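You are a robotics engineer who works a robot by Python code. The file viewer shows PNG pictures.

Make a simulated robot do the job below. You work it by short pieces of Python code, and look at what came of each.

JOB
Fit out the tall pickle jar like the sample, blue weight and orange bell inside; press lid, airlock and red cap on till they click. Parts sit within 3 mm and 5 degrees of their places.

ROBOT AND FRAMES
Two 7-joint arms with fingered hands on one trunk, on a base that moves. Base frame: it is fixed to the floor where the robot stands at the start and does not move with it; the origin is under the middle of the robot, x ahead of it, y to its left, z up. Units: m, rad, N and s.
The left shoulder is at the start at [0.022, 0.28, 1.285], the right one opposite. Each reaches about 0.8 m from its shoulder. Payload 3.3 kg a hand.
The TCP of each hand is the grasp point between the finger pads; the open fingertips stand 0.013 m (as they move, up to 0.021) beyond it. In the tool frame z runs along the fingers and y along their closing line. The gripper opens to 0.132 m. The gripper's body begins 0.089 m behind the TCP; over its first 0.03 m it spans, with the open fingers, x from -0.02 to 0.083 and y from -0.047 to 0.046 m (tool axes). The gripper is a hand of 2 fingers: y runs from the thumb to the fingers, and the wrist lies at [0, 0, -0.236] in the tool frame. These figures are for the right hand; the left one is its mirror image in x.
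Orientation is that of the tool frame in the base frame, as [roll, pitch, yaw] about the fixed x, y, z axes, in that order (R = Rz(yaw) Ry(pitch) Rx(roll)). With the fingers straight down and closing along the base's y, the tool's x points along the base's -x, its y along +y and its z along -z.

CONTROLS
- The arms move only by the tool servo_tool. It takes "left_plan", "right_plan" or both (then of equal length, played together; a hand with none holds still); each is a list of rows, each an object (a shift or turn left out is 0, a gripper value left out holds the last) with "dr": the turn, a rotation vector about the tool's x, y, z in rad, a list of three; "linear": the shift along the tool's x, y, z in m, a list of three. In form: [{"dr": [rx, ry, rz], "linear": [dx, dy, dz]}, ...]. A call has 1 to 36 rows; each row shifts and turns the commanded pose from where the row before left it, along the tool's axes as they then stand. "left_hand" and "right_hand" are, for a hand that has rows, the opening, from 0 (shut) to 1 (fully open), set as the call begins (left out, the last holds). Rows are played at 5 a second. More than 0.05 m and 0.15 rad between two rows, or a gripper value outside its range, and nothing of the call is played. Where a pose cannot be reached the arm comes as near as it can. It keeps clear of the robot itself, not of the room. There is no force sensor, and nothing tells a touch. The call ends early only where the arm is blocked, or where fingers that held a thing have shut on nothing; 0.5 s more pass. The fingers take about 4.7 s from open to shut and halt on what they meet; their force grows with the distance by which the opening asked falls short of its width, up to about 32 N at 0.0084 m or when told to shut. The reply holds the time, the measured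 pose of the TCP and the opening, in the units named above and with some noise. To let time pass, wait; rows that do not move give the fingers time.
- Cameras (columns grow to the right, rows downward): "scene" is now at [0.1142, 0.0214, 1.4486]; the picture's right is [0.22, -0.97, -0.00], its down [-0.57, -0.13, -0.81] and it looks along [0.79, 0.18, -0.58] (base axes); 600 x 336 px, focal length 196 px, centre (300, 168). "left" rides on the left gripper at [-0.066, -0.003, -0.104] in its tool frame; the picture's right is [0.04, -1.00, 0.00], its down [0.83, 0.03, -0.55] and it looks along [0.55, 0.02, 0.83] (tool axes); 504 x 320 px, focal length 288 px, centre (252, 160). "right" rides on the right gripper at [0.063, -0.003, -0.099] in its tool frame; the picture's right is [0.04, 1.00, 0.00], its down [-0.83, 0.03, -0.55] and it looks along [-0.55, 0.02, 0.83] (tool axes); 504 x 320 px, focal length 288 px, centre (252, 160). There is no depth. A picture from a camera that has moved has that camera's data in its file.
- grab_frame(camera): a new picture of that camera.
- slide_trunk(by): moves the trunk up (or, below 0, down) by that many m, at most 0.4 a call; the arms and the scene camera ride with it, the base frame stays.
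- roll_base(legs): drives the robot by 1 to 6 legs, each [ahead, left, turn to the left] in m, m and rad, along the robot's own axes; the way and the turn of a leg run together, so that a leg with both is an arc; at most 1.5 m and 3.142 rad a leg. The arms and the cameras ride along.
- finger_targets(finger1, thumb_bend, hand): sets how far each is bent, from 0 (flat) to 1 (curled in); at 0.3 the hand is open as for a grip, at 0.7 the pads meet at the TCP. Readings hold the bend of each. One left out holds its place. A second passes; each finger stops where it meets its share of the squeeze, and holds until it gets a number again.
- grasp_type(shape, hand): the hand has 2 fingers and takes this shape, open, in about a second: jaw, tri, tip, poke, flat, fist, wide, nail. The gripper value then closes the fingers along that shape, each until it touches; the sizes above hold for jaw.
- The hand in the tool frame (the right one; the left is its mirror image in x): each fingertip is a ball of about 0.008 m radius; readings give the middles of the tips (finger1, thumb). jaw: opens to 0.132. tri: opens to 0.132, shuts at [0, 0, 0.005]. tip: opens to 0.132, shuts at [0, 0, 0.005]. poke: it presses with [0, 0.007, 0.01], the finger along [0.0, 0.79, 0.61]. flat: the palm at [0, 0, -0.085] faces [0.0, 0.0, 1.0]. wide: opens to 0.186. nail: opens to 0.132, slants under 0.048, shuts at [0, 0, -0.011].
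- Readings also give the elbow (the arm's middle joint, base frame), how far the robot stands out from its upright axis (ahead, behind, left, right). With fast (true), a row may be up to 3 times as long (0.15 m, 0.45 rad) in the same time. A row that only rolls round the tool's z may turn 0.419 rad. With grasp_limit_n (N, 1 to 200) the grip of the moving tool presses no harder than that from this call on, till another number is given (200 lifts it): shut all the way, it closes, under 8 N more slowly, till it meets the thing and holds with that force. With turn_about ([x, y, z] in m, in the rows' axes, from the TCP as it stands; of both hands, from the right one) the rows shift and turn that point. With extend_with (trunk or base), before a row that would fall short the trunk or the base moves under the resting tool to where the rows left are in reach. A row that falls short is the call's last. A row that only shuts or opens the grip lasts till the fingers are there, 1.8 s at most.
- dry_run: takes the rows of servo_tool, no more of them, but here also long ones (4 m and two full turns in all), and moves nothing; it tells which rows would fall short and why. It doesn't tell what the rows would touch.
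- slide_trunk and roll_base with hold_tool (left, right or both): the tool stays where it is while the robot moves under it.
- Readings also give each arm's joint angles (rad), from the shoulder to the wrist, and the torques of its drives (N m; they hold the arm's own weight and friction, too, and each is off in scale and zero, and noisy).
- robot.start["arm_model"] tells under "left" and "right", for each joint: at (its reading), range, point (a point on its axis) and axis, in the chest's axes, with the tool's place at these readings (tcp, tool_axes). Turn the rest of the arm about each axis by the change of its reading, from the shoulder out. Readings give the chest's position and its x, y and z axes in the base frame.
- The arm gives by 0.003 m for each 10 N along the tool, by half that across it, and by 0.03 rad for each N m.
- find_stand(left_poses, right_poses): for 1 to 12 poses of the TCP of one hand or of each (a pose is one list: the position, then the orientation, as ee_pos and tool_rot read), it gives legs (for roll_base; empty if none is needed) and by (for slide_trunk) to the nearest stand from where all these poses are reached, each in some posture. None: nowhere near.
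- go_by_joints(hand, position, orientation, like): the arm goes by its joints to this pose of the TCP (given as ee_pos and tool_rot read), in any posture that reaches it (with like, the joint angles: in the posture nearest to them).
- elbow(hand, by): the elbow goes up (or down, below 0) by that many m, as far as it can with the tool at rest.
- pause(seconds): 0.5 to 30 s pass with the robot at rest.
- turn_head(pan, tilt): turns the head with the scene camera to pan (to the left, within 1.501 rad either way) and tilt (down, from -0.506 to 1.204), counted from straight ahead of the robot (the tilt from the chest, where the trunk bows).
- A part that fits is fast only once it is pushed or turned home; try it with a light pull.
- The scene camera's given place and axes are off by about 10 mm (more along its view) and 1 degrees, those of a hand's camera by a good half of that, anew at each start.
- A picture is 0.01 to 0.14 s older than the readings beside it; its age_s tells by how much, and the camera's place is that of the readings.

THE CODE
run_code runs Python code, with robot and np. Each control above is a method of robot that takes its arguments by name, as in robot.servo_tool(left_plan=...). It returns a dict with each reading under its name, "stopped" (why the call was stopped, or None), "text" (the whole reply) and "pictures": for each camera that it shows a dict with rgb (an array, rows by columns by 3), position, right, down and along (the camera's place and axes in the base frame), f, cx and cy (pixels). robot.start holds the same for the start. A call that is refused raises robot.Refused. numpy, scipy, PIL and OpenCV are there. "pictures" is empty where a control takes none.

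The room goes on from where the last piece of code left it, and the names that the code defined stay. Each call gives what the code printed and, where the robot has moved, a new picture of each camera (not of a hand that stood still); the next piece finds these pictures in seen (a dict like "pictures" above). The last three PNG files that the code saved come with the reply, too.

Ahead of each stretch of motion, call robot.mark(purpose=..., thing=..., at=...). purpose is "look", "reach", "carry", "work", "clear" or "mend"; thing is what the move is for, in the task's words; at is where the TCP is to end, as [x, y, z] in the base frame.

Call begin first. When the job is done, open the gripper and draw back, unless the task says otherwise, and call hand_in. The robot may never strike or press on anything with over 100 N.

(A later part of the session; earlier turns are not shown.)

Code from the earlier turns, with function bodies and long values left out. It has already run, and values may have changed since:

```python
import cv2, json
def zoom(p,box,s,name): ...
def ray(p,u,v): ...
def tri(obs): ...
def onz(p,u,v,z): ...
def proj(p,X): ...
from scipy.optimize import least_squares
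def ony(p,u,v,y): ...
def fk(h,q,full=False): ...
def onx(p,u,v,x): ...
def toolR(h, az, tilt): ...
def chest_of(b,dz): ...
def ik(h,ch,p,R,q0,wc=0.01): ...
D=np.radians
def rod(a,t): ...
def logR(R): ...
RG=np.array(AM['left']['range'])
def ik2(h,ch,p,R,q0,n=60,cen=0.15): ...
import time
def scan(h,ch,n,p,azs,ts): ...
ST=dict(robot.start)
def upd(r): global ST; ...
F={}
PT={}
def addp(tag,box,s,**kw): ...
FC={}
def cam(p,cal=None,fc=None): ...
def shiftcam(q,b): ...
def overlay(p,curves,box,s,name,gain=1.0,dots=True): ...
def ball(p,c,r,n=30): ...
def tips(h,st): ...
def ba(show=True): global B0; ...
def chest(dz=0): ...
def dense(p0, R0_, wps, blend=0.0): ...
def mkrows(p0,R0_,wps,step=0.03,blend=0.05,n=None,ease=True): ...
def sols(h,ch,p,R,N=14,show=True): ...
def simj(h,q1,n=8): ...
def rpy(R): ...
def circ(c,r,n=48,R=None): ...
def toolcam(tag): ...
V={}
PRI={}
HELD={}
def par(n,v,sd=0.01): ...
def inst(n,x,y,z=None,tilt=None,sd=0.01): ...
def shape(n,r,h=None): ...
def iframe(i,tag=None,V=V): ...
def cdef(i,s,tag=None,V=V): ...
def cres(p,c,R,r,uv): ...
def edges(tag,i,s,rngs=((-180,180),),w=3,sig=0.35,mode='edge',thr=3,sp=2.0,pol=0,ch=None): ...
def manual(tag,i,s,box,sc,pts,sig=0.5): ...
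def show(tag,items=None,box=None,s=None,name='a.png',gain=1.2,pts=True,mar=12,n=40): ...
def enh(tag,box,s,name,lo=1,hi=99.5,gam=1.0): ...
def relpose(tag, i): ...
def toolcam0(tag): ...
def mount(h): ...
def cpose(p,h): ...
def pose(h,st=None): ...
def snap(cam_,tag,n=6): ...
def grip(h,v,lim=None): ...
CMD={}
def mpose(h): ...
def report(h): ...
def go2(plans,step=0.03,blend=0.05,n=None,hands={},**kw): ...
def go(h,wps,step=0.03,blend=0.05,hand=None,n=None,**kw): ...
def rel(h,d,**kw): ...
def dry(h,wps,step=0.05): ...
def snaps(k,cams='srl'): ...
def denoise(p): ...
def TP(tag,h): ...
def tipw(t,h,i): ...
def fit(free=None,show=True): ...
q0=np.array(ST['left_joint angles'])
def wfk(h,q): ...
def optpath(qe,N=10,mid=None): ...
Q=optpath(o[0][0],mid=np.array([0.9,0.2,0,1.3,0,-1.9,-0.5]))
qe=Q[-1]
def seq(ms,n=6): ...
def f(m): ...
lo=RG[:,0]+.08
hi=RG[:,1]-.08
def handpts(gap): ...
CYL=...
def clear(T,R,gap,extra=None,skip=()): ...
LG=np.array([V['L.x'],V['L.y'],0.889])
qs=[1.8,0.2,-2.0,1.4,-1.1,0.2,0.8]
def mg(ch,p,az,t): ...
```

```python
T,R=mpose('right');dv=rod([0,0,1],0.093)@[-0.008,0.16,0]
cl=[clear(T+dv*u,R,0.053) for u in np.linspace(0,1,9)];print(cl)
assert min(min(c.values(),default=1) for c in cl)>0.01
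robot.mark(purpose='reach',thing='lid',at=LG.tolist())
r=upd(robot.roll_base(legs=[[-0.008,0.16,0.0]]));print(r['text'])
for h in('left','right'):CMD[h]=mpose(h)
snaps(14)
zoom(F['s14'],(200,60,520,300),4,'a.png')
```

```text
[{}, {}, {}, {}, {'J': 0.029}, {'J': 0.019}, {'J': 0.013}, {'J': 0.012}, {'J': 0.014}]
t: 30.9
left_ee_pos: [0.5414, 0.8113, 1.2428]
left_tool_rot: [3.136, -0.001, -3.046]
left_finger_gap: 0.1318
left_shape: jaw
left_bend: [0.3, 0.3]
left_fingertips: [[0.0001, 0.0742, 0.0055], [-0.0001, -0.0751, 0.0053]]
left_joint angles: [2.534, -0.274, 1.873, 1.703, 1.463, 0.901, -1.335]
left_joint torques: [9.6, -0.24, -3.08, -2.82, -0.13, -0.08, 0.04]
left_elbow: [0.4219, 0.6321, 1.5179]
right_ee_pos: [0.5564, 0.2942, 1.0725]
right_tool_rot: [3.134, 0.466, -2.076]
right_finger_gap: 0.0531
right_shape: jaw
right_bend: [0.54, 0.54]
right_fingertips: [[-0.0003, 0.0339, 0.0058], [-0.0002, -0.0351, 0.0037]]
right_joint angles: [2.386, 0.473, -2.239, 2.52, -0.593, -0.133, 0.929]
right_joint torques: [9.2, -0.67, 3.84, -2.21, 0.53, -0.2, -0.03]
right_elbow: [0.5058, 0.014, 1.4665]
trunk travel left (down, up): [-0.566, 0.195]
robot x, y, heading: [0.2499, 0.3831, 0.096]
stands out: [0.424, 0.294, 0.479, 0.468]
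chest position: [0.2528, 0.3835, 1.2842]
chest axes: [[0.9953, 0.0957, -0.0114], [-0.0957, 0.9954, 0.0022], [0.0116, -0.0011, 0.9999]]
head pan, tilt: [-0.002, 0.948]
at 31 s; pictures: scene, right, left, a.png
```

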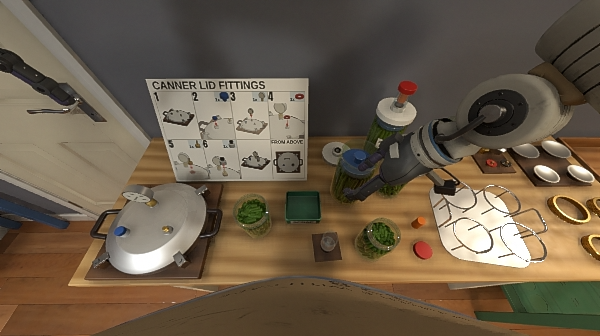

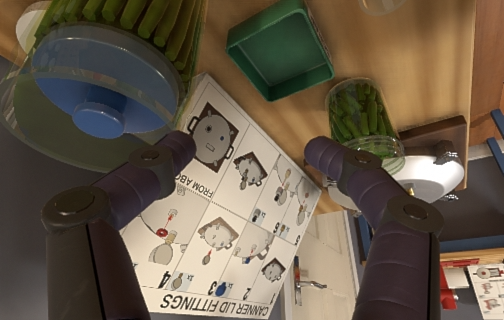

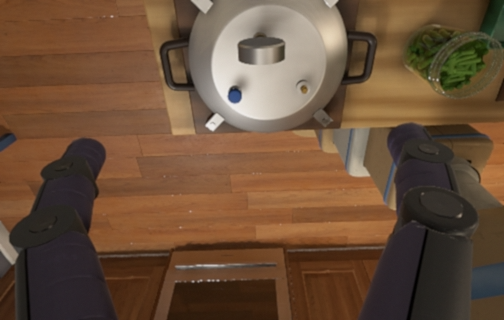

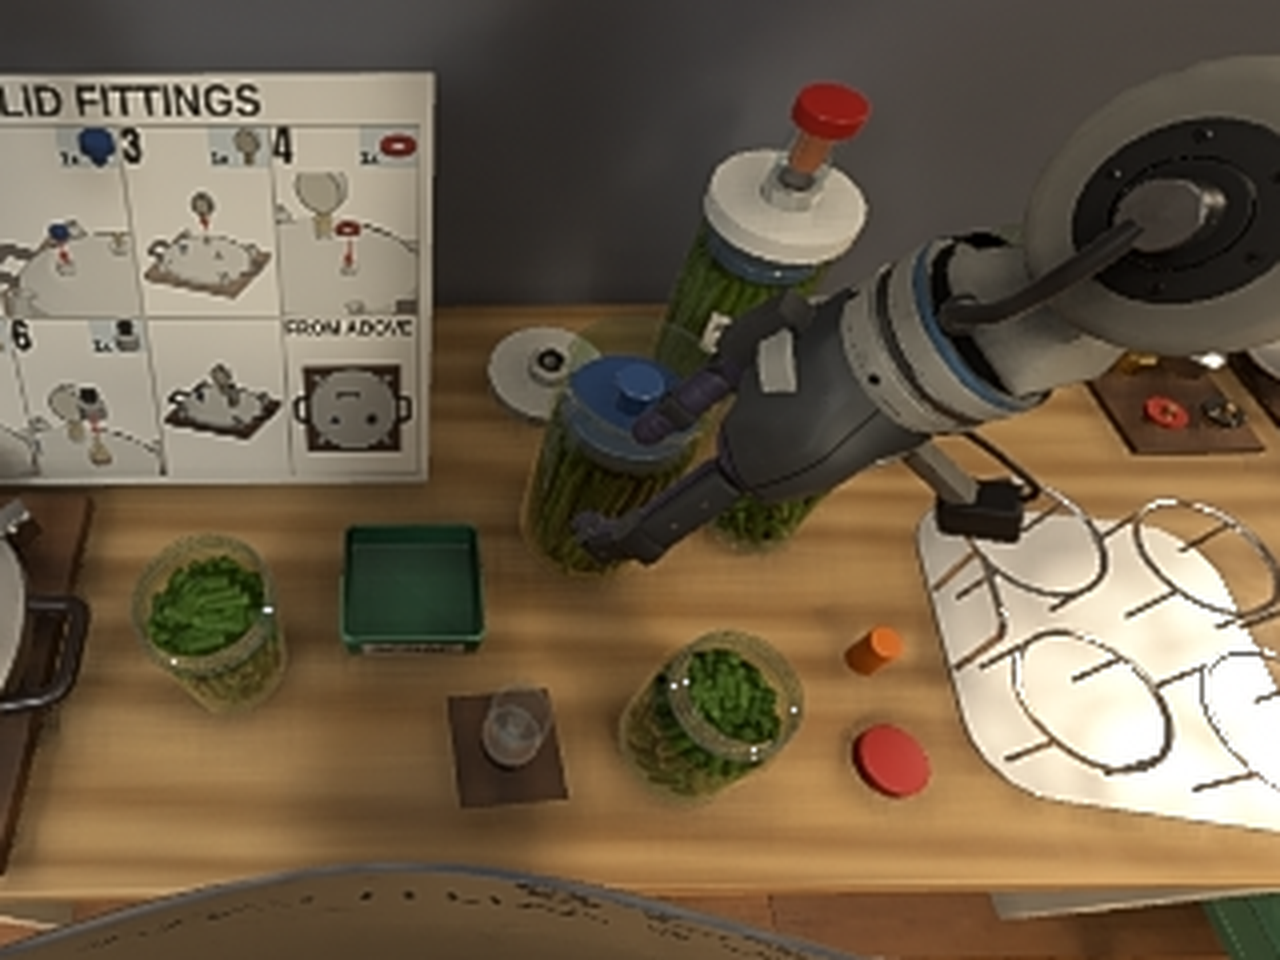

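```python
addp('s14',(200,60),4,signTR=(435,72),signBR=(428,480),sred=(398,146),sred2=(348,229),sbNL=(1133,450),sbNR=(1266,448),redw=(1166,412),stFL=(446,696),stFR=(548,688),stNL=(461,807),stNR=(568,797),cbFR=(90,497))
RLID=toolR('right',D(228),D(-5))
wp=[(np.array([0.62,0.295,1.115]),toolR('right',D(238),D(-19))),(np.array([0.782,0.30,1.11]),RLID),(np.array([0.784,0.298,1.0]),RLID)]
dry('right',wp+[(LG,RLID)],0.03)
print([clear(T,R,0.055) for T,R in mkrows(*CMD['right'],wp,0.035)[1]])
go('right',wp,step=0.035,hand=0.41)
snaps(15,'sr')
show('r15',[('L',s) for s in('lt','lb','bt','bb','go')],box=(0,0,504,320),s=3)
```

```text
16 every row is in reach
right fingertips at the last pose, as now bent (base frame): [[0.761, 0.322, 0.884], [0.813, 0.276, 0.885]]
[{'J': 0.019}, {'J': 0.033}, {}, {}, {}, {}, {}, {}, {}, {}, {'S': 0.039}, {'S': 0.039}]
["right joints allow a turn about the tool's z of: [3.142, -3.491]"]
12 rows right cmd [0.784 0.298 1.   ] cam-cmd [-1.   3.6  1.3] ee-cmd [ 0.7  1.7 -0.2] rot [-1.9 -2.8  2.6] gap 0.054 [0.54, 0.54] q [1.847, -0.056, -2.288, 0.89, -1.026, 0.627, 0.318] chest z 1.2835 t 34.4
a.png r15 (0, 0, 504, 320) 3
at 34 s; pictures: scene, right, left, a.png
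```

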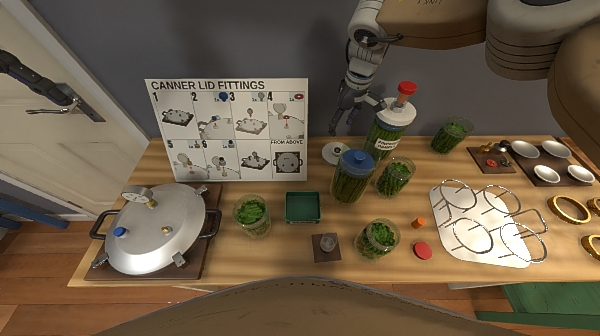

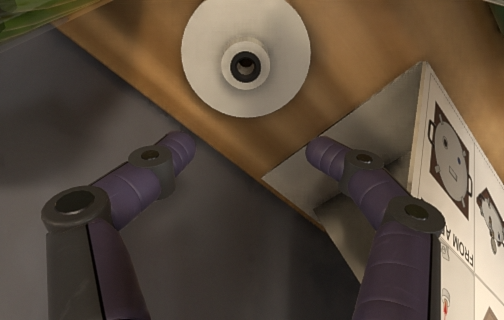

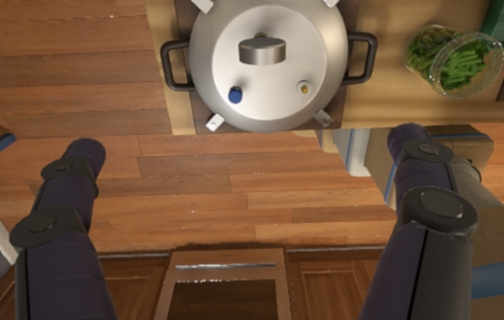

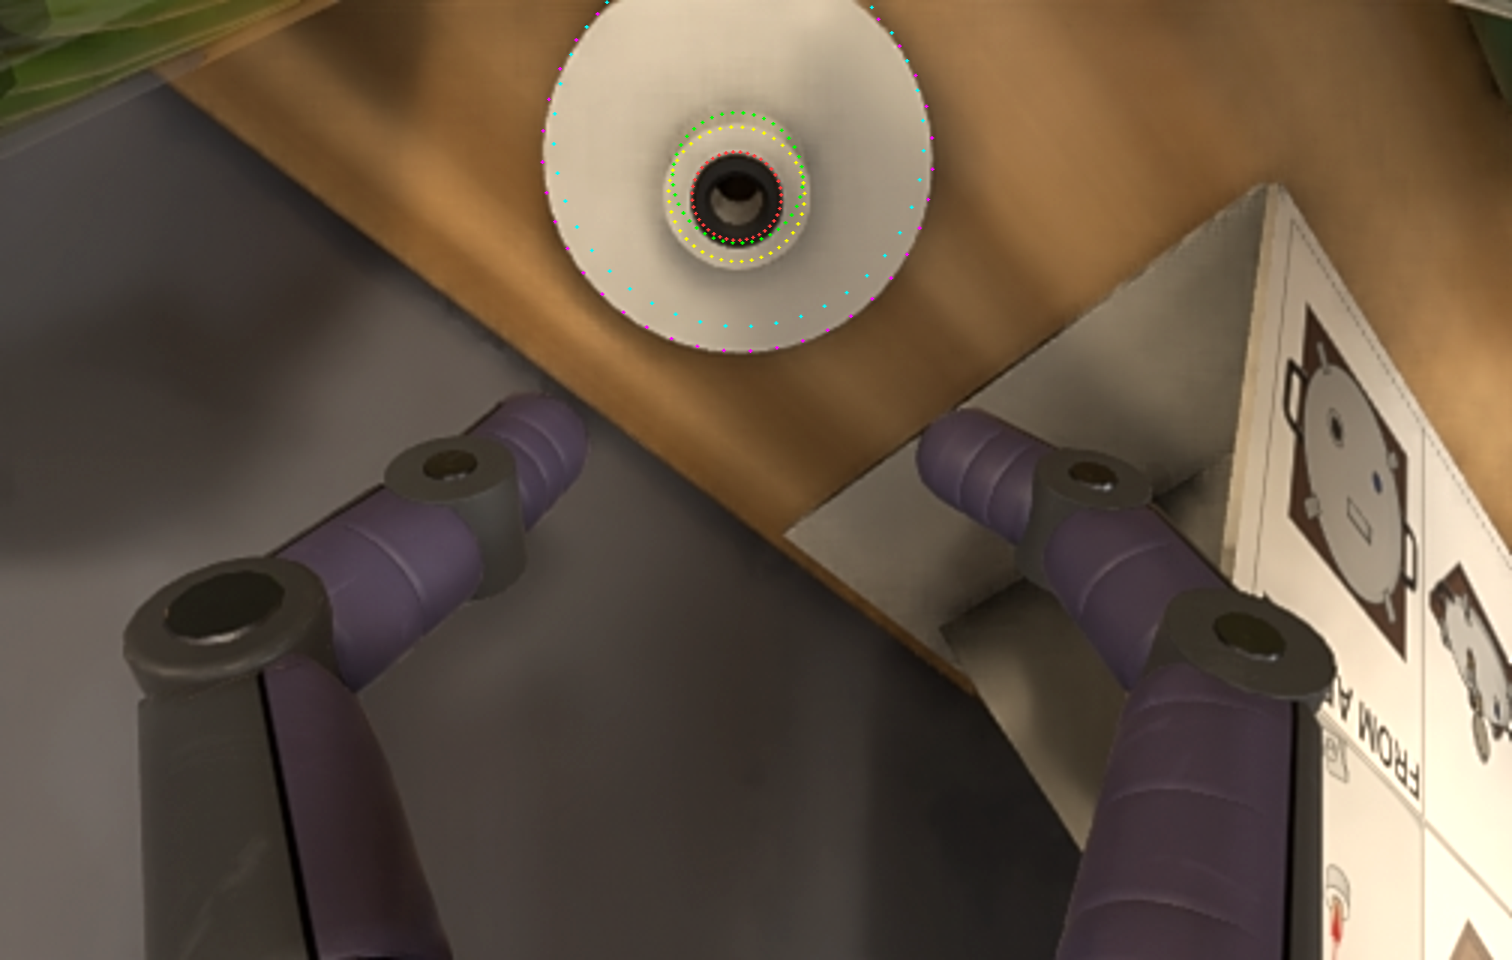

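```python
V['bt.r']=V['bb.r']=0.0187;V['go.h']=0.030;V['go.r']=0.012;V['gi.h']=0.030;V['gi.r']=0.007
for k in('bt.r','bb.r','go.h','go.r','gi.h','gi.r'):PRI[k]=(V[k],PRI[k][1])
edges('r15','L','lt',[(70,290)],3);edges('r15','L','go',w=3);edges('r15','L','bt',[(70,290)],2,thr=1.5)
edges('r1','L','go',w=2);edges('r1','L','bt',[(-60,60)],2,thr=1.5);edges('s15','L','go',w=1.5,pol=1);edges('s15','L','lt',[(-180,-70)],2)
PT.pop('grom',None)
fit(show=['L.','b','g','zt','l','J'])
T0,_=TP('r15','right');off=T0-CMD['right'][0];print('off',off)
c=np.array([V['L.x'],V['L.y'],V['zt']+V['lt.h']+0.0085]);TG=c-RLID@[0,0,0.0045]
go('right',[(TG+[0,0,0.022]-off*0.7,RLID)],step=0.025)
snaps(16,'sr')
show('r16',[('L',s) for s in('lt','lb','bt','bb','go')],box=(100,0,404,220),s=4)
```

```text
scene [ 0.0035  0.0138  0.0057 -0.0057  0.0089  0.0134] [0.0008 0.0009 0.0006 0.0017 0.0012 0.0011]
right [ 0.0016 -0.0012 -0.0184  0.0076  0.0003  0.0012] [0.0003 0.0004 0.0005 0.0011 0.001  0.001 ]
left [ 0.0026  0.0017 -0.0049  0.0027  0.0066  0.0077] [0.0008 0.0007 0.0008 0.0034 0.003  0.0025]
zt 0.8605(0.6); lb.r 0.0520(0.2); lt.r 0.0520(0.1); lt.h 0.0157(0.2); J.x 0.6417(0.6); J.y 0.2712(0.6); L.x 0.7860(0.5); L.y 0.2958(0.4); bt.r 0.0190(0.1); bt.h 0.0281(0.3); go.r 0.0121(0.1); go.h 0.0296(0.3)
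res r3/W/wb:0.40 s1/W/wb:0.41 s0/J/jr:0.45 r4/W/wb:0.47 r4/W/wk:0.50 r7/Wh/wk:0.51 r8/J/ji:0.39 r9/J/ji:0.48 r12/W2/wk:0.49
off [-0.0004  0.0023  0.0009]
["right joints allow a turn about the tool's z of: [2.967, -3.491]"]
5 rows right cmd [0.786  0.2939 0.9105] cam-cmd [ 1.3  3.5 -1.2] ee-cmd [0.2 3.8 0.4] rot [-3.3 -0.9  2.7] gap 0.054 [0.54, 0.54] q [1.606, -0.108, -2.325, 0.684, -0.951, 0.557, 0.25] chest z 1.2836 t 35.8
a.png r16 (100, 0, 404, 220) 4
at 36 s; pictures: scene, right, a.png
```

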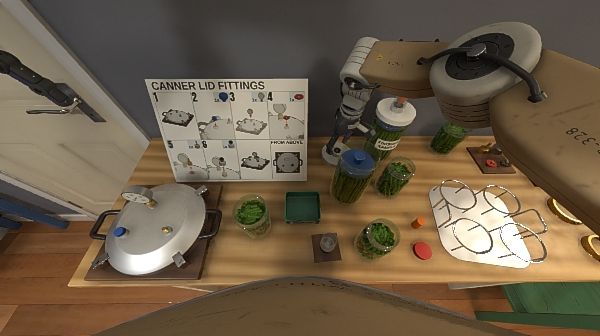

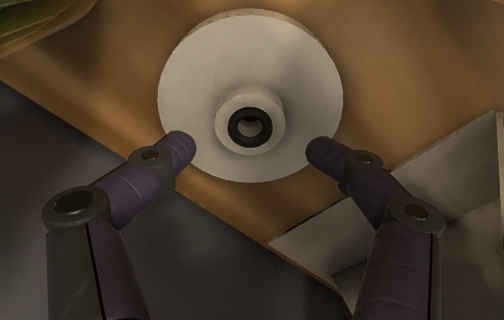

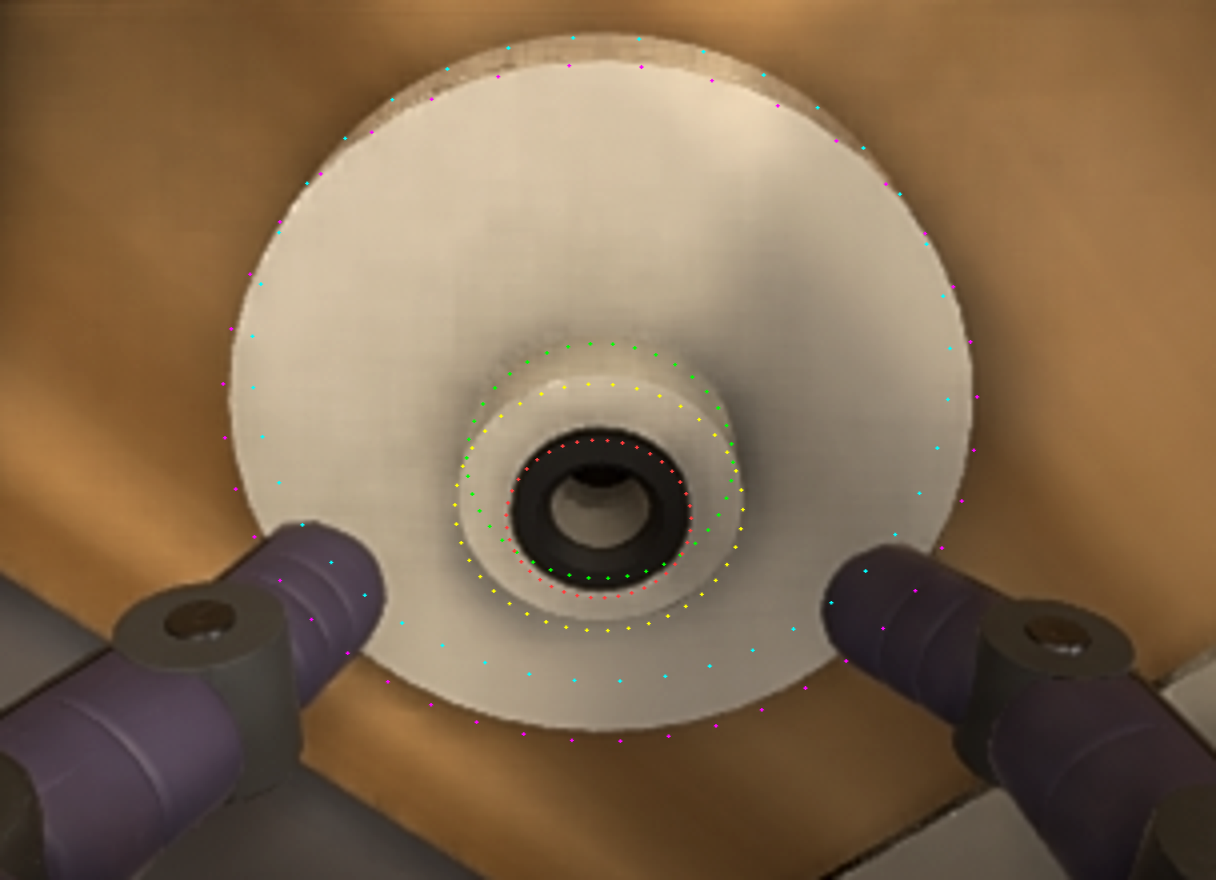

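```python
edges('r16','L','lt',[(75,105),(-105,-75),(150,210)],4);edges('r16','L','lb',[(-50,50)],3,ch=[0,0,1]);edges('r16','L','go',[(60,300)],4);edges('r16','L','bt',[(90,270)],3,thr=1.5);edges('r16','L','gi',[(110,250)],3)
fit(show=['L.','b','g','zt','l','J'])
T0,R0t=TP('r16','right');print(FC['r16'],'off',T0-CMD['right'][0])
c=np.array([V['L.x'],V['L.y'],V['zt']+V['lt.h']+0.0082]);TG=c-R0t@[0,0,0.0045]
print(TG-T0)
go('right',[(CMD['right'][0]+TG-T0,RLID@R0t.T@RLID if False else RLID)],step=0.01,hand=0.36)
snaps(17,'sr')
p=cam('r17');T,R=TP('r17','right')
overlay(p,[circ(cdef('L',s)[0],V[s+'.r']) for s in('lt','bt','bb')]+[ball(p,T+R@c_,0.008) for c_ in ST['right_fingertips']],(110,20,394,230),4,'a.png',1.3)
```

```text
scene [ 0.0034  0.0135  0.0056 -0.0066  0.009   0.0134] [0.0008 0.0009 0.0006 0.0016 0.0012 0.0011]
right [ 0.0016 -0.0011 -0.0185  0.0082  0.0007  0.0015] [0.0003 0.0004 0.0005 0.001  0.001  0.001 ]
left [ 0.0026  0.0016 -0.0049  0.0023  0.0064  0.0077] [0.0008 0.0007 0.0008 0.0034 0.003  0.0025]
zt 0.8601(0.6); lb.r 0.0519(0.1); lt.r 0.0520(0.1); lt.h 0.0158(0.2); J.x 0.6416(0.5); J.y 0.2712(0.6); L.x 0.7858(0.5); L.y 0.2957(0.4); bt.r 0.0190(0.1); bt.h 0.0283(0.3); go.r 0.0121(0.1); go.h 0.0304(0.2); gi.r 0.0082(0.6); gi.h 0.0317(1.0)
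res r3/W/wb:0.40 s1/W/wb:0.42 s0/J/jr:0.46 r4/W/wb:0.46 r4/W/wk:0.50 r7/Wh/wk:0.54 r8/J/ji:0.38 r9/J/ji:0.50 r12/W2/wk:0.46
[-0.0001  0.0012 -0.0021 -0.0006  0.0003  0.0003] off [0.0005 0.0034 0.002 ]
[-0.001  -0.0019 -0.0239]
["right joints allow a turn about the tool's z of: [2.967, -3.491]"]
3 rows right cmd [0.785  0.292  0.8866] cam-cmd [1.3 3.9 2. ] ee-cmd [0.4 3.5 2.5] rot [-2.8 -2.7  1.7] gap 0.0451 [0.58, 0.56] q [1.552, -0.117, -2.347, 0.639, -0.916, 0.552, 0.246] chest z 1.2845 t 36.9
at 37 s; pictures: scene, right, a.png
```

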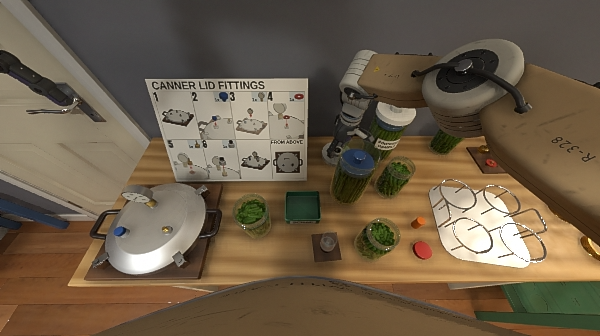

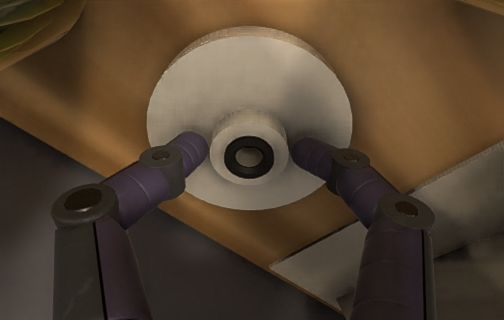

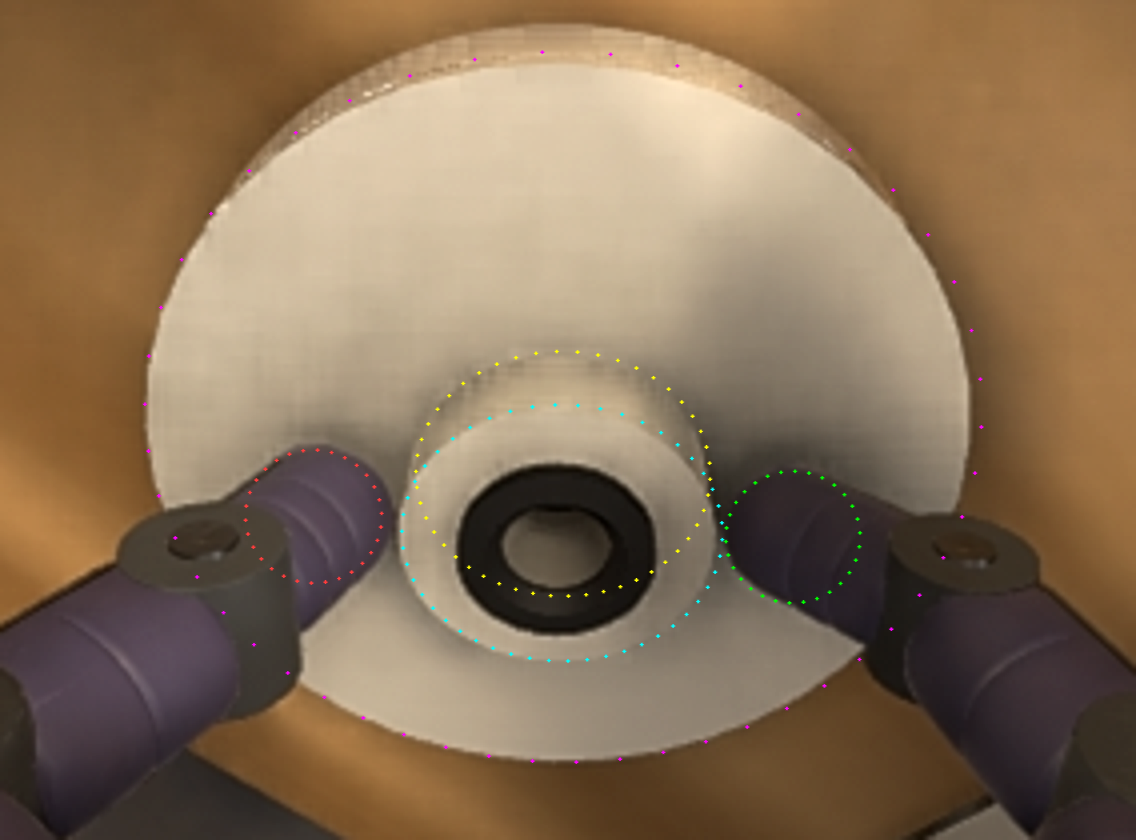

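```python
grip('right',0.0,20)
robot.mark(purpose='carry',thing='lid',at=[0.642,0.271,1.066])
rel('right',[0,0.002,0.05],step=0.018)
snaps(18,'sr');print(ST['right_fingertips'])
T,R=TP('r18','right');HELD['Lh']=('right',T,R);c=T+R@[0,0,0.0045];inst('Lh',c[0],c[1],c[2]-0.024,0.05)
def lidedges(t,i,w):
    edges(t,i,'lt',[(72,92),(-92,-72),(150,210)],w);edges(t,i,'lb',[(-50,50)],w,ch=[0,0,1]);edges(t,i,'go',[(60,300)],w);edges(t,i,'bt',[(125,235)],min(w,3),thr=1.5)
for w in(6,2):
    lidedges('r18','Lh',w);fit(['Lh.'],w==2)
print(iframe('Lh','r18')[0]-T)
show('r18',box=(110,20,394,230),s=4,gain=1.3)
```

```text
grip 0.0357 [0.61, 0.59] [[-0.0001, 0.0229, 0.0039], [0.0001, -0.0236, 0.0045]] 38.3
["right joints allow a turn about the tool's z of: [3.142, -3.491]"]
3 rows right cmd [0.785  0.294  0.9366] cam-cmd [1.  2.5 0.3] ee-cmd [0.4 3.7 0.5] rot [-3.5 -3.6  2. ] gap 0.0357 [0.61, 0.6] q [1.677, -0.068, -2.265, 0.773, -1.007, 0.529, 0.25] chest z 1.284 t 39.3
[[-0.0001, 0.0229, 0.0039], [0.0001, -0.0236, 0.0045]]
Lh.x 0.7865(0.1); Lh.y 0.2985(0.1); Lh.z 0.9072(0.1); Lh.a 0.0069(2.3); Lh.b -0.0079(2.5)
res r18/Lh/lt:0.15 r18/Lh/lb:0.10 r18/Lh/go:0.31 r18/Lh/bt:0.09
[ 0.0008  0.0013 -0.0298]
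a.png r18 (110, 20, 394, 230) 4
at 39 s; pictures: scene, right, a.png
```

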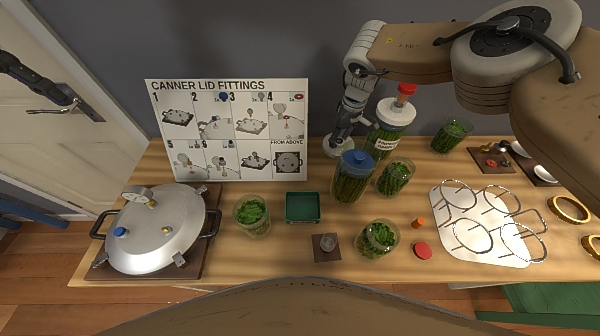

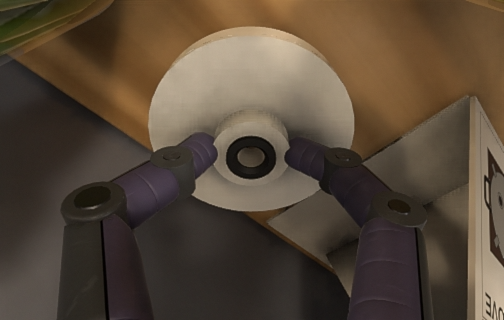

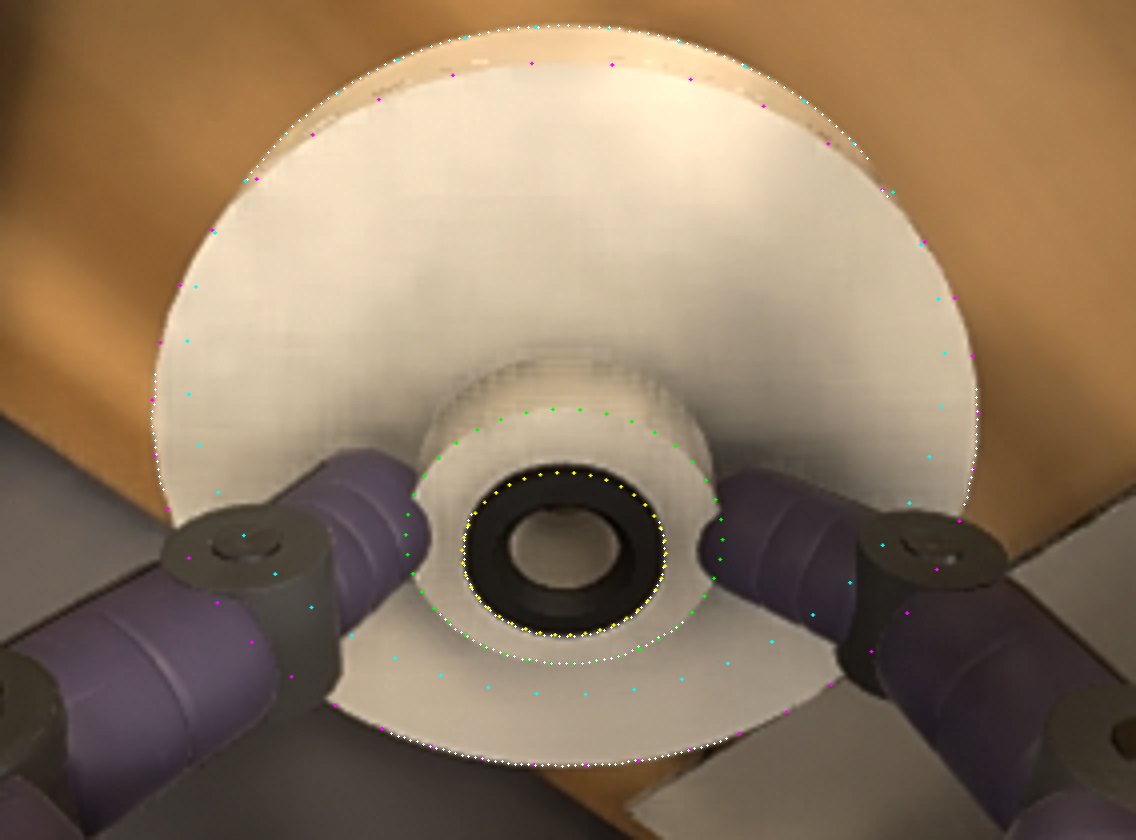

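```python
off=np.array([0.0005,0.0028,0.0008]);J=np.array([V['J.x'],V['J.y'],0]);ho=iframe('Lh','r18')[0]-T
tgt=J+[0,0,1.075]-ho-off
wp=[(np.array([0.783,0.297,1.118]),RLID),(tgt+[0.02,0.004,0.012],RLID),(tgt,RLID)]
ps=mkrows(*CMD['right'],wp,0.01)[1]
print(min(min(clear(T_,R_,0.036,np.c_[circ(T_+ho,0.052,24),np.zeros(24)]).values(),default=1) for T_,R_ in ps))
dry('right',wp+[(tgt-[0,0,.06],RLID)],0.03)
go('right',wp,step=0.035)
snaps(19,'sr')
show('r19',[('Lh','lb'),('J','jr'),('J','ji'),('SL','lt'),('SL','lb'),('W2','wb')],box=(0,0,504,320),s=3,gain=1.3)
show('s19',[('Lh','lb'),('Lh','lt'),('J','jr')],name='b.png')
```

```text
0.026
14 every row is in reach
right fingertips at the last pose, as now bent (base frame): [[0.624, 0.286, 1.04], [0.659, 0.255, 1.04]]
["right joints allow a turn about the tool's z of: [2.269, -4.014]"]
12 rows right cmd [0.6403 0.2671 1.104 ] cam-cmd [-0.5  1.6  1. ] ee-cmd [-0.1  3.8 -0.5] rot [-1.   3.3  1.3] gap 0.0359 [0.61, 0.6] q [2.189, 0.342, -1.922, 1.862, -1.21, 0.449, 0.782] chest z 1.2839 t 42.8
a.png r19 (0, 0, 504, 320) 3
b.png s19 (328, 113, 402, 182) 13
at 43 s; pictures: scene, right, a.png, b.png
```

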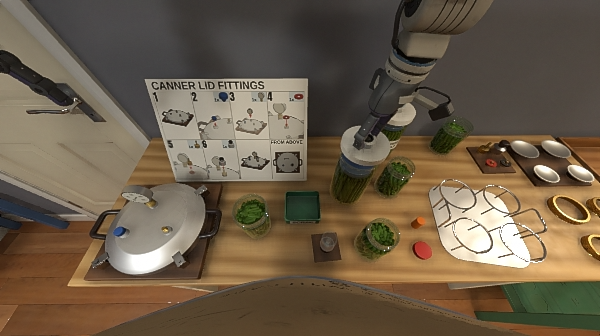

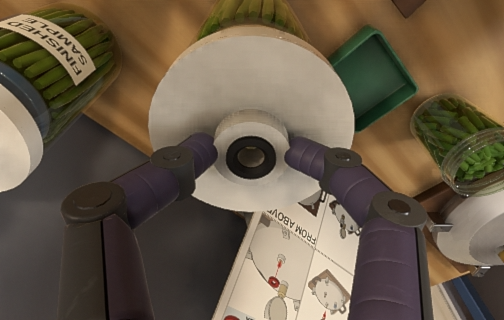

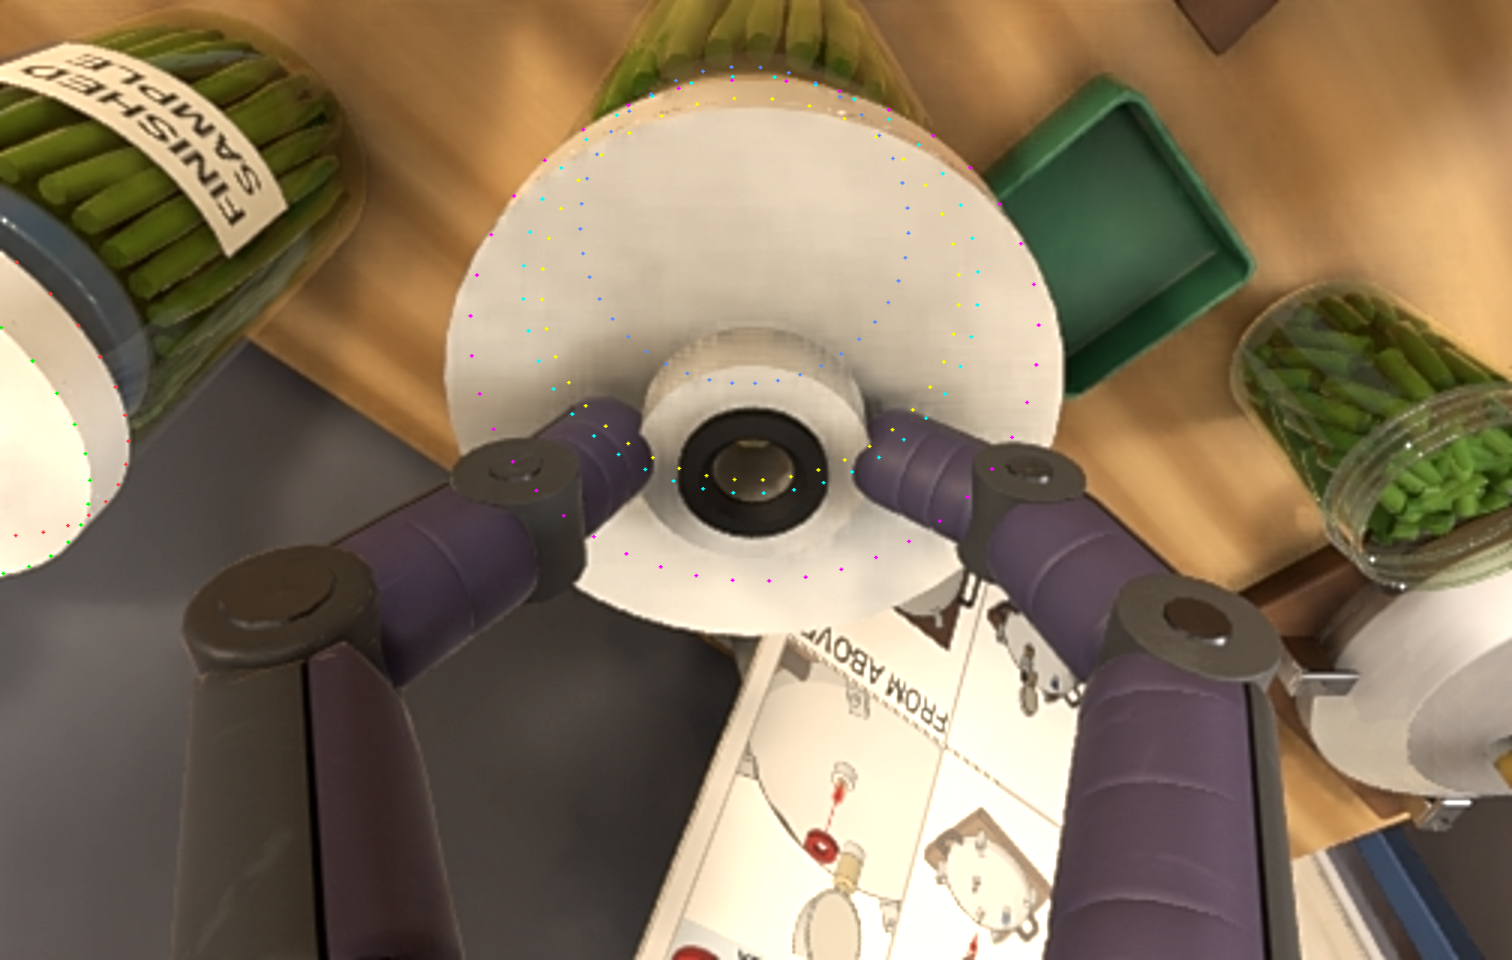

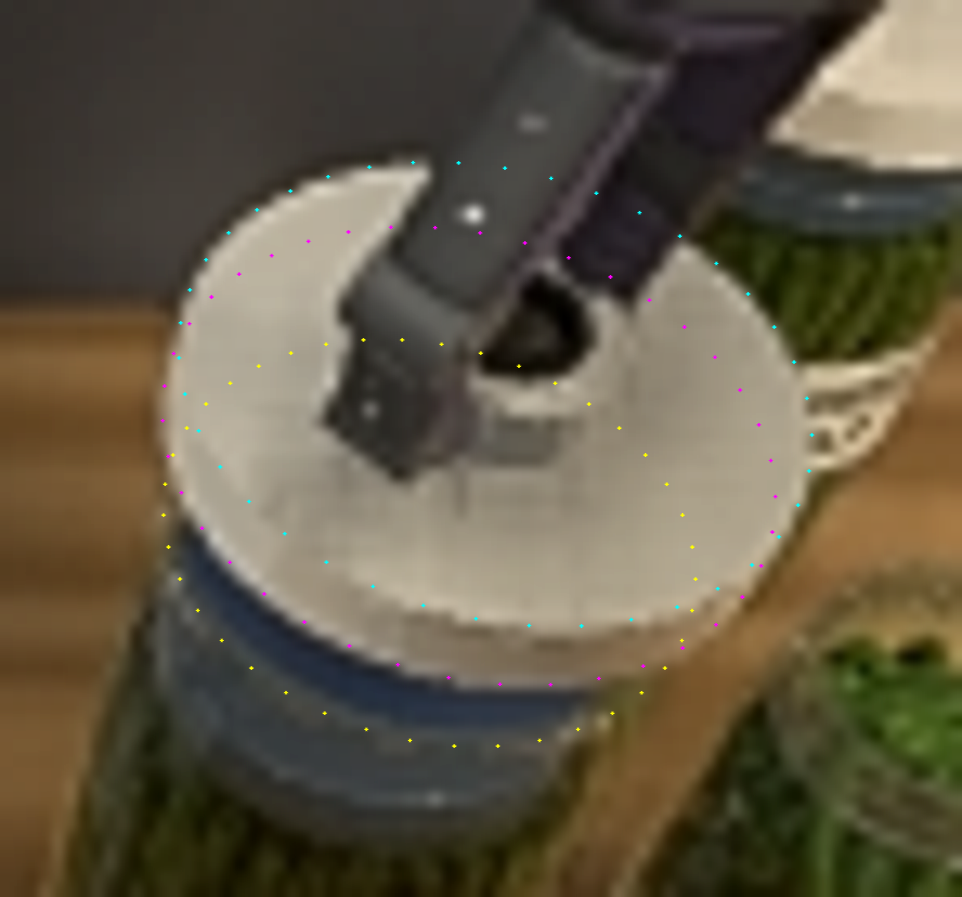

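```python
sift=cv2.SIFT_create(contrastThreshold=0.02);KP={}
def handmask(tag):
    m=np.full((320,504),255,np.uint8)
    cv2.fillPoly(m,[np.array([(40,320),(35,190),(120,140),(185,122),(225,140),(225,200),(160,245),(165,320)]),np.array([(340,320),(335,235),(275,180),(275,130),(380,135),(450,200),(445,320)])],0)
    cv2.ellipse(m,(255,110),(115,125),0,0,360,0,-1)
    return m
def kps(tag):
    if tag not in KP:
        g=cv2.cvtColor(F[tag]['rgb'],cv2.COLOR_RGB2GRAY);k,d=sift.detectAndCompute(g,handmask(tag))
        ok=[i for i,a in enumerate(k) if a.size<7];KP[tag]=(np.array([k[i].pt for i in ok])+0.25,d[ok])
    return KP[tag]
def link(tag,others,nmax=30):
    u,d=kps(tag);tr={}
    for o in others:
        u2,d2=kps(o)
        for m in cv2.BFMatcher().knnMatch(d,d2,k=2):
            if m[0].distance<0.65*m[1].distance:
                a,b=u[m[0].queryIdx],u2[m[0].trainIdx]
                X,_=tri([(cam(tag),*a),(cam(o),*b)])
                if np.abs(proj(cam(tag),X)-a).max()<2.5 and 0.83<X[2]<1.2 and 0.3<X[0]<1: tr.setdefault(tuple(a),{})[o]=tuple(b)
    c=sorted(tr.items(),key=lambda kv:-len(kv[1]));used=[];n=0
    for a,ob in c:
        if any(np.hypot(a[0]-b[0],a[1]-b[1])<11 for b in used):continue
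        ob=dict(ob);ob[tag]=a;X,_=tri([(cam(t),*uv) for t,uv in ob.items()])
        if max(np.abs(proj(cam(t),X)-uv).max() for t,uv in ob.items())>3:continue
        old=[nm for nm,v in PT.items() if any(v.get(t)==uv for t,uv in ob.items())]
        PT.setdefault(old[0] if old else '%s_%d'%(tag,n),{}).update(ob);used.append(a);n+=1
        if n>=nmax:break
    print(tag,'linked',n,'left/right',sum(a[0]<150 for a in used),sum(a[0]>400 for a in used))
link('r19',['r8','r12','r9'],45)
lidedges('r19','Lh',2);edges('r19','SL','lt',[(-140,-40)],3);edges('r19','SL','lb',[(-75,-30)],3)
edges('s19','Lh','lt',[(75,135),(-165,-80)],2);edges('s19','Lh','lb',[(-65,65)],2)
edges('s15','W2','wt',[(95,150),(-150,-95)],2,ch=[-.5,-.5,1]);edges('s15','J','ji',[(-50,50)],1.5,ch=[-.5,-.5,1]);edges('s19','J','ji',[(-45,25)],1.2,ch=[-.5,-.5,1],pol=-1)
edges('s13','W2','wt',[(95,150),(-150,-95)],2,ch=[-.5,-.5,1]);edges('s13','J','ji',[(-50,50)],1.5,ch=[-.5,-.5,1])
t0=time.time();fit(show=['Lh','J','W2','j','SL']);print(time.time()-t0)
c,R=iframe('Lh','r19');print('lid rel jar',c-iframe('J')[0],c,R[:,2],FC['r19'])
show('s19',name='b.png');show('r14',[('J','jr'),('J','ji'),('W2','wt'),('W2','wk')],gain=1.5)
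```

```text
r19 linked 41 left/right 17 15
scene [ 0.0032  0.0133  0.0059 -0.0066  0.0096  0.0134] [0.0007 0.0008 0.0006 0.0014 0.0012 0.001 ]
right [ 0.0016 -0.001  -0.0185  0.0085  0.0006  0.0017] [0.0003 0.0004 0.0005 0.001  0.0009 0.0009]
left [ 0.0026  0.0017 -0.0049  0.0028  0.0064  0.0082] [0.0008 0.0007 0.0008 0.0034 0.0029 0.0025]
SL.x 0.8096(0.5); SL.y 0.1567(0.4); SL.z 1.0376(0.6); J.x 0.6415(0.4); J.y 0.2712(0.4); jr.r 0.0472(0.1); jr.h 0.1888(0.4); jb.r 0.0473(1.0); jb.h 0.0049(1.5); ji.r 0.0434(0.1); ji.h 0.1885(0.4); W2.x 0.6435(0.4); W2.y 0.2710(0.4); W2.z 1.0069(0.6); W2.a 0.0010(4.4); W2.b -0.0049(4.3); Lh.x 0.7865(0.3); Lh.y 0.2985(0.3); Lh.z 0.9072(0.5); Lh.a 0.0111(2.1); Lh.b -0.0110(2.1)
res r3/W/wb:0.39 s1/W/wb:0.42 s0/J/jr:0.44 r4/W/wb:0.47 r4/W/wk:0.48 r7/Wh/wk:0.56 r9/J/ji:0.48 r12/W2/wk:0.45
2.1152353286743164
lid rel jar [-0.001  -0.0003  0.2141] [0.6405 0.2709 1.0743] [-0.0044 -0.0133  0.9999] [-0.0001 -0.0004 -0.0002  0.0001 -0.0002 -0.0003]
b.png s19 (328, 113, 402, 181) 13
a.png r14 (0, 26, 195, 186) 5
at 43 s; pictures: b.png, a.png
```

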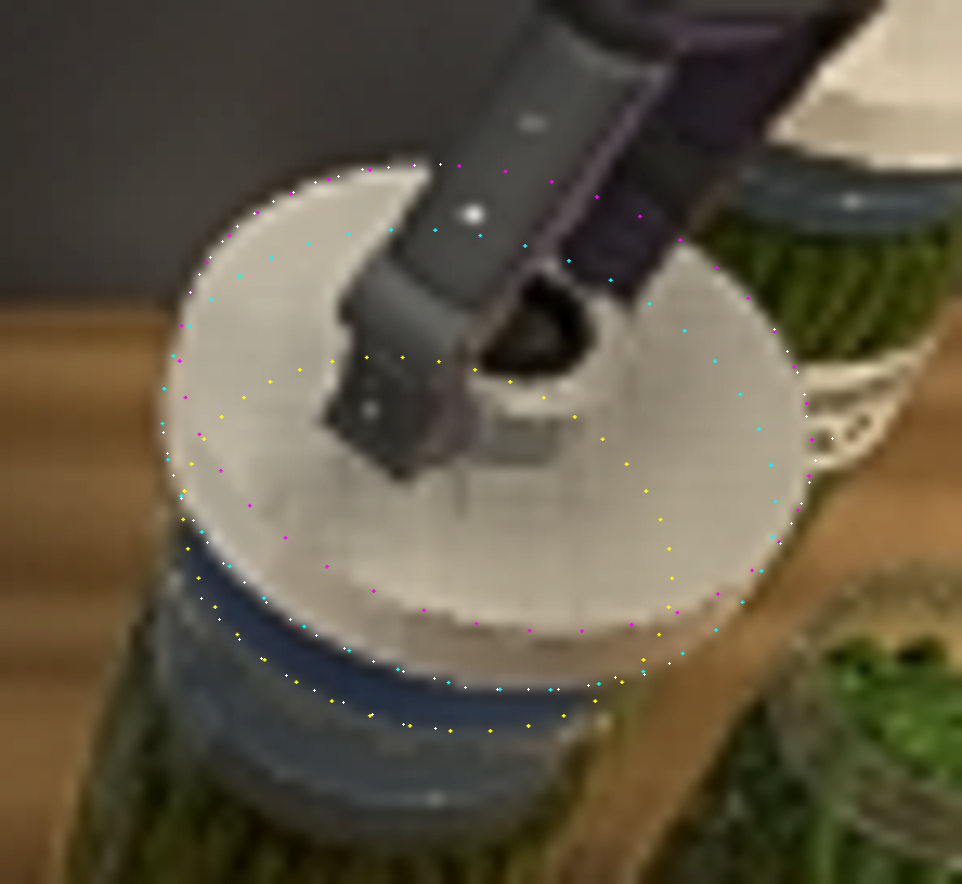

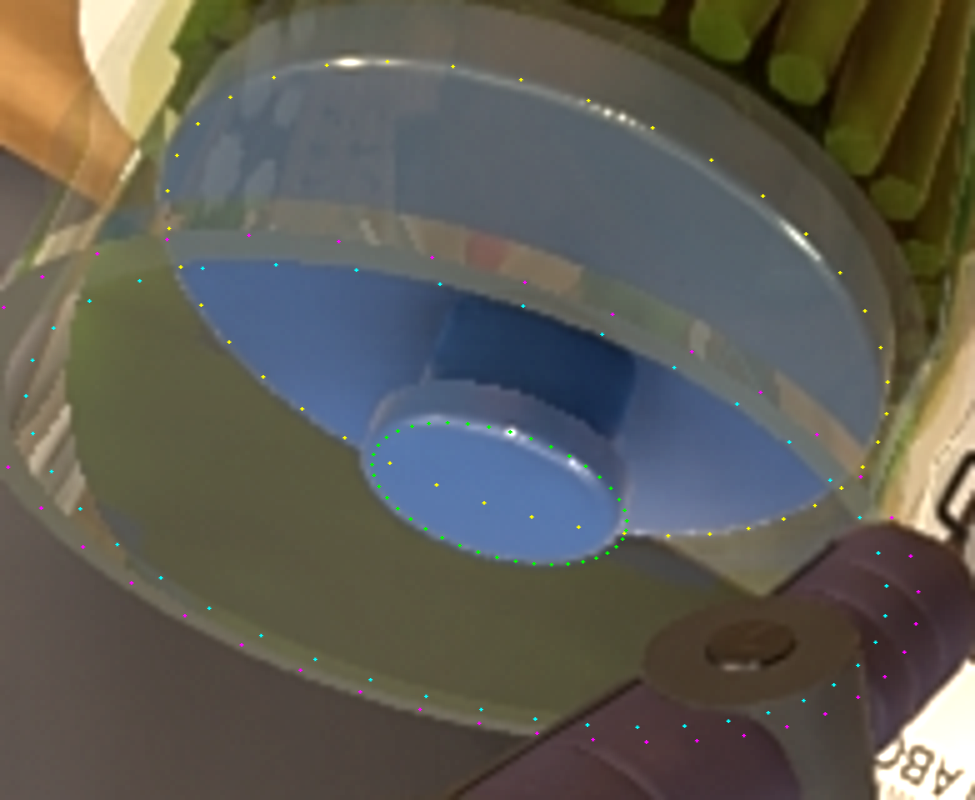

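```python
def aim(i,tag,goal,level=0.0,h=0.0):
    # new command that brings the point at height h on held part i to goal, and takes out a share of its tilt
    c,R=iframe(i,tag);c=c+R[:,2]*h;T,_=TP(tag,'right');dR=cv2.Rodrigues(np.cross(R[:,2],[0,0,1.])*level)[0]
    Tn=np.array(goal)-dR@(c-T);Tc,Rc=F[tag]['cmd']['right']
    return Tc+(Tn-T),dR@Rc
J=np.array([V['J.x'],V['J.y'],0])
go('right',[aim('Lh','r19',J+[0,0,1.052],0.75)],step=0.01)
snaps(20,'sr')
def lidfit(k,i='Lh',links=('r8','r12','r9','r19')):
    r,s='r%d'%k,'s%d'%k
    link(r,list(links),30)
    for w in(3,1.5):
        lidedges(r,i,w);edges(s,i,'lt',[(75,135),(-165,-80)],min(w,2));edges(s,i,'lb',[(-65,65)],min(w,2))
        edges(s,'W2','wb',[(-60,50)],1.5,ch=[0,0,1]);edges(r,'W2','wb',[(-40,40)],2,ch=[0,0,1])
        if w==3: fit([i+'.'],False) if i!='Lh' else None
    fit(show=[i,'J','W2','SL'])
    c,R=iframe(i,r);print('lid rel jar',c-iframe('J')[0],'z',c[2],R[:,2],FC[r])
lidfit(20)
show('r20',[('Lh','lb'),('J','jr'),('W2','wb')],box=(100,0,404,230),s=4,gain=1.3);show('s20',name='b.png')
```

```text
["right joints allow a turn about the tool's z of: [2.269, -4.014]"]
3 rows right cmd [0.6414 0.2677 1.0817] cam-cmd [-0.3  2.3 -0.6] ee-cmd [-0.5  2.7  0.6] rot [-3.8 -0.6  0.8] gap 0.0359 [0.61, 0.6] q [2.138, 0.328, -1.939, 1.869, -1.194, 0.391, 0.794] chest z 1.2839 t 43.8
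r20 linked 30 left/right 14 10
scene [ 0.0032  0.0133  0.0061 -0.0065  0.0097  0.0131] [0.0007 0.0007 0.0006 0.0014 0.0012 0.001 ]
right [ 0.0016 -0.0009 -0.0188  0.0088  0.001   0.0013] [0.0003 0.0004 0.0005 0.001  0.0009 0.0009]
left [ 0.0026  0.0017 -0.0048  0.0029  0.0066  0.0083] [0.0008 0.0007 0.0008 0.0034 0.0029 0.0025]
SL.x 0.8097(0.4); SL.y 0.1567(0.4); SL.z 1.0377(0.6); J.x 0.6412(0.4); J.y 0.2712(0.4); W2.x 0.6437(0.4); W2.y 0.2716(0.4); W2.z 1.0063(0.6); W2.a -0.0030(4.4); W2.b -0.0111(4.3); Lh.x 0.7864(0.3); Lh.y 0.2985(0.3); Lh.z 0.9075(0.5); Lh.a 0.0111(1.8); Lh.b -0.0106(1.8)
res r3/W/wb:0.39 s1/W/wb:0.44 s0/J/jr:0.45 r4/W/wb:0.47 r4/W/wk:0.49 r7/Wh/wk:0.57 r9/J/ji:0.49 r12/W2/wb:0.54 r12/W2/wk:0.47 s20/W2/wb:0.40 r20/W2/wb:0.99
lid rel jar [0.0009 0.0003 0.192 ] z 1.0521217722441998 [-0.0035 -0.0016  1.    ] [-0.0004  0.0003  0.0004  0.      0.0012  0.0004]
a.png r20 (100, 0, 404, 230) 4
b.png s20 (326, 120, 398, 189) 13
at 44 s; pictures: scene, right, a.png, b.png
```

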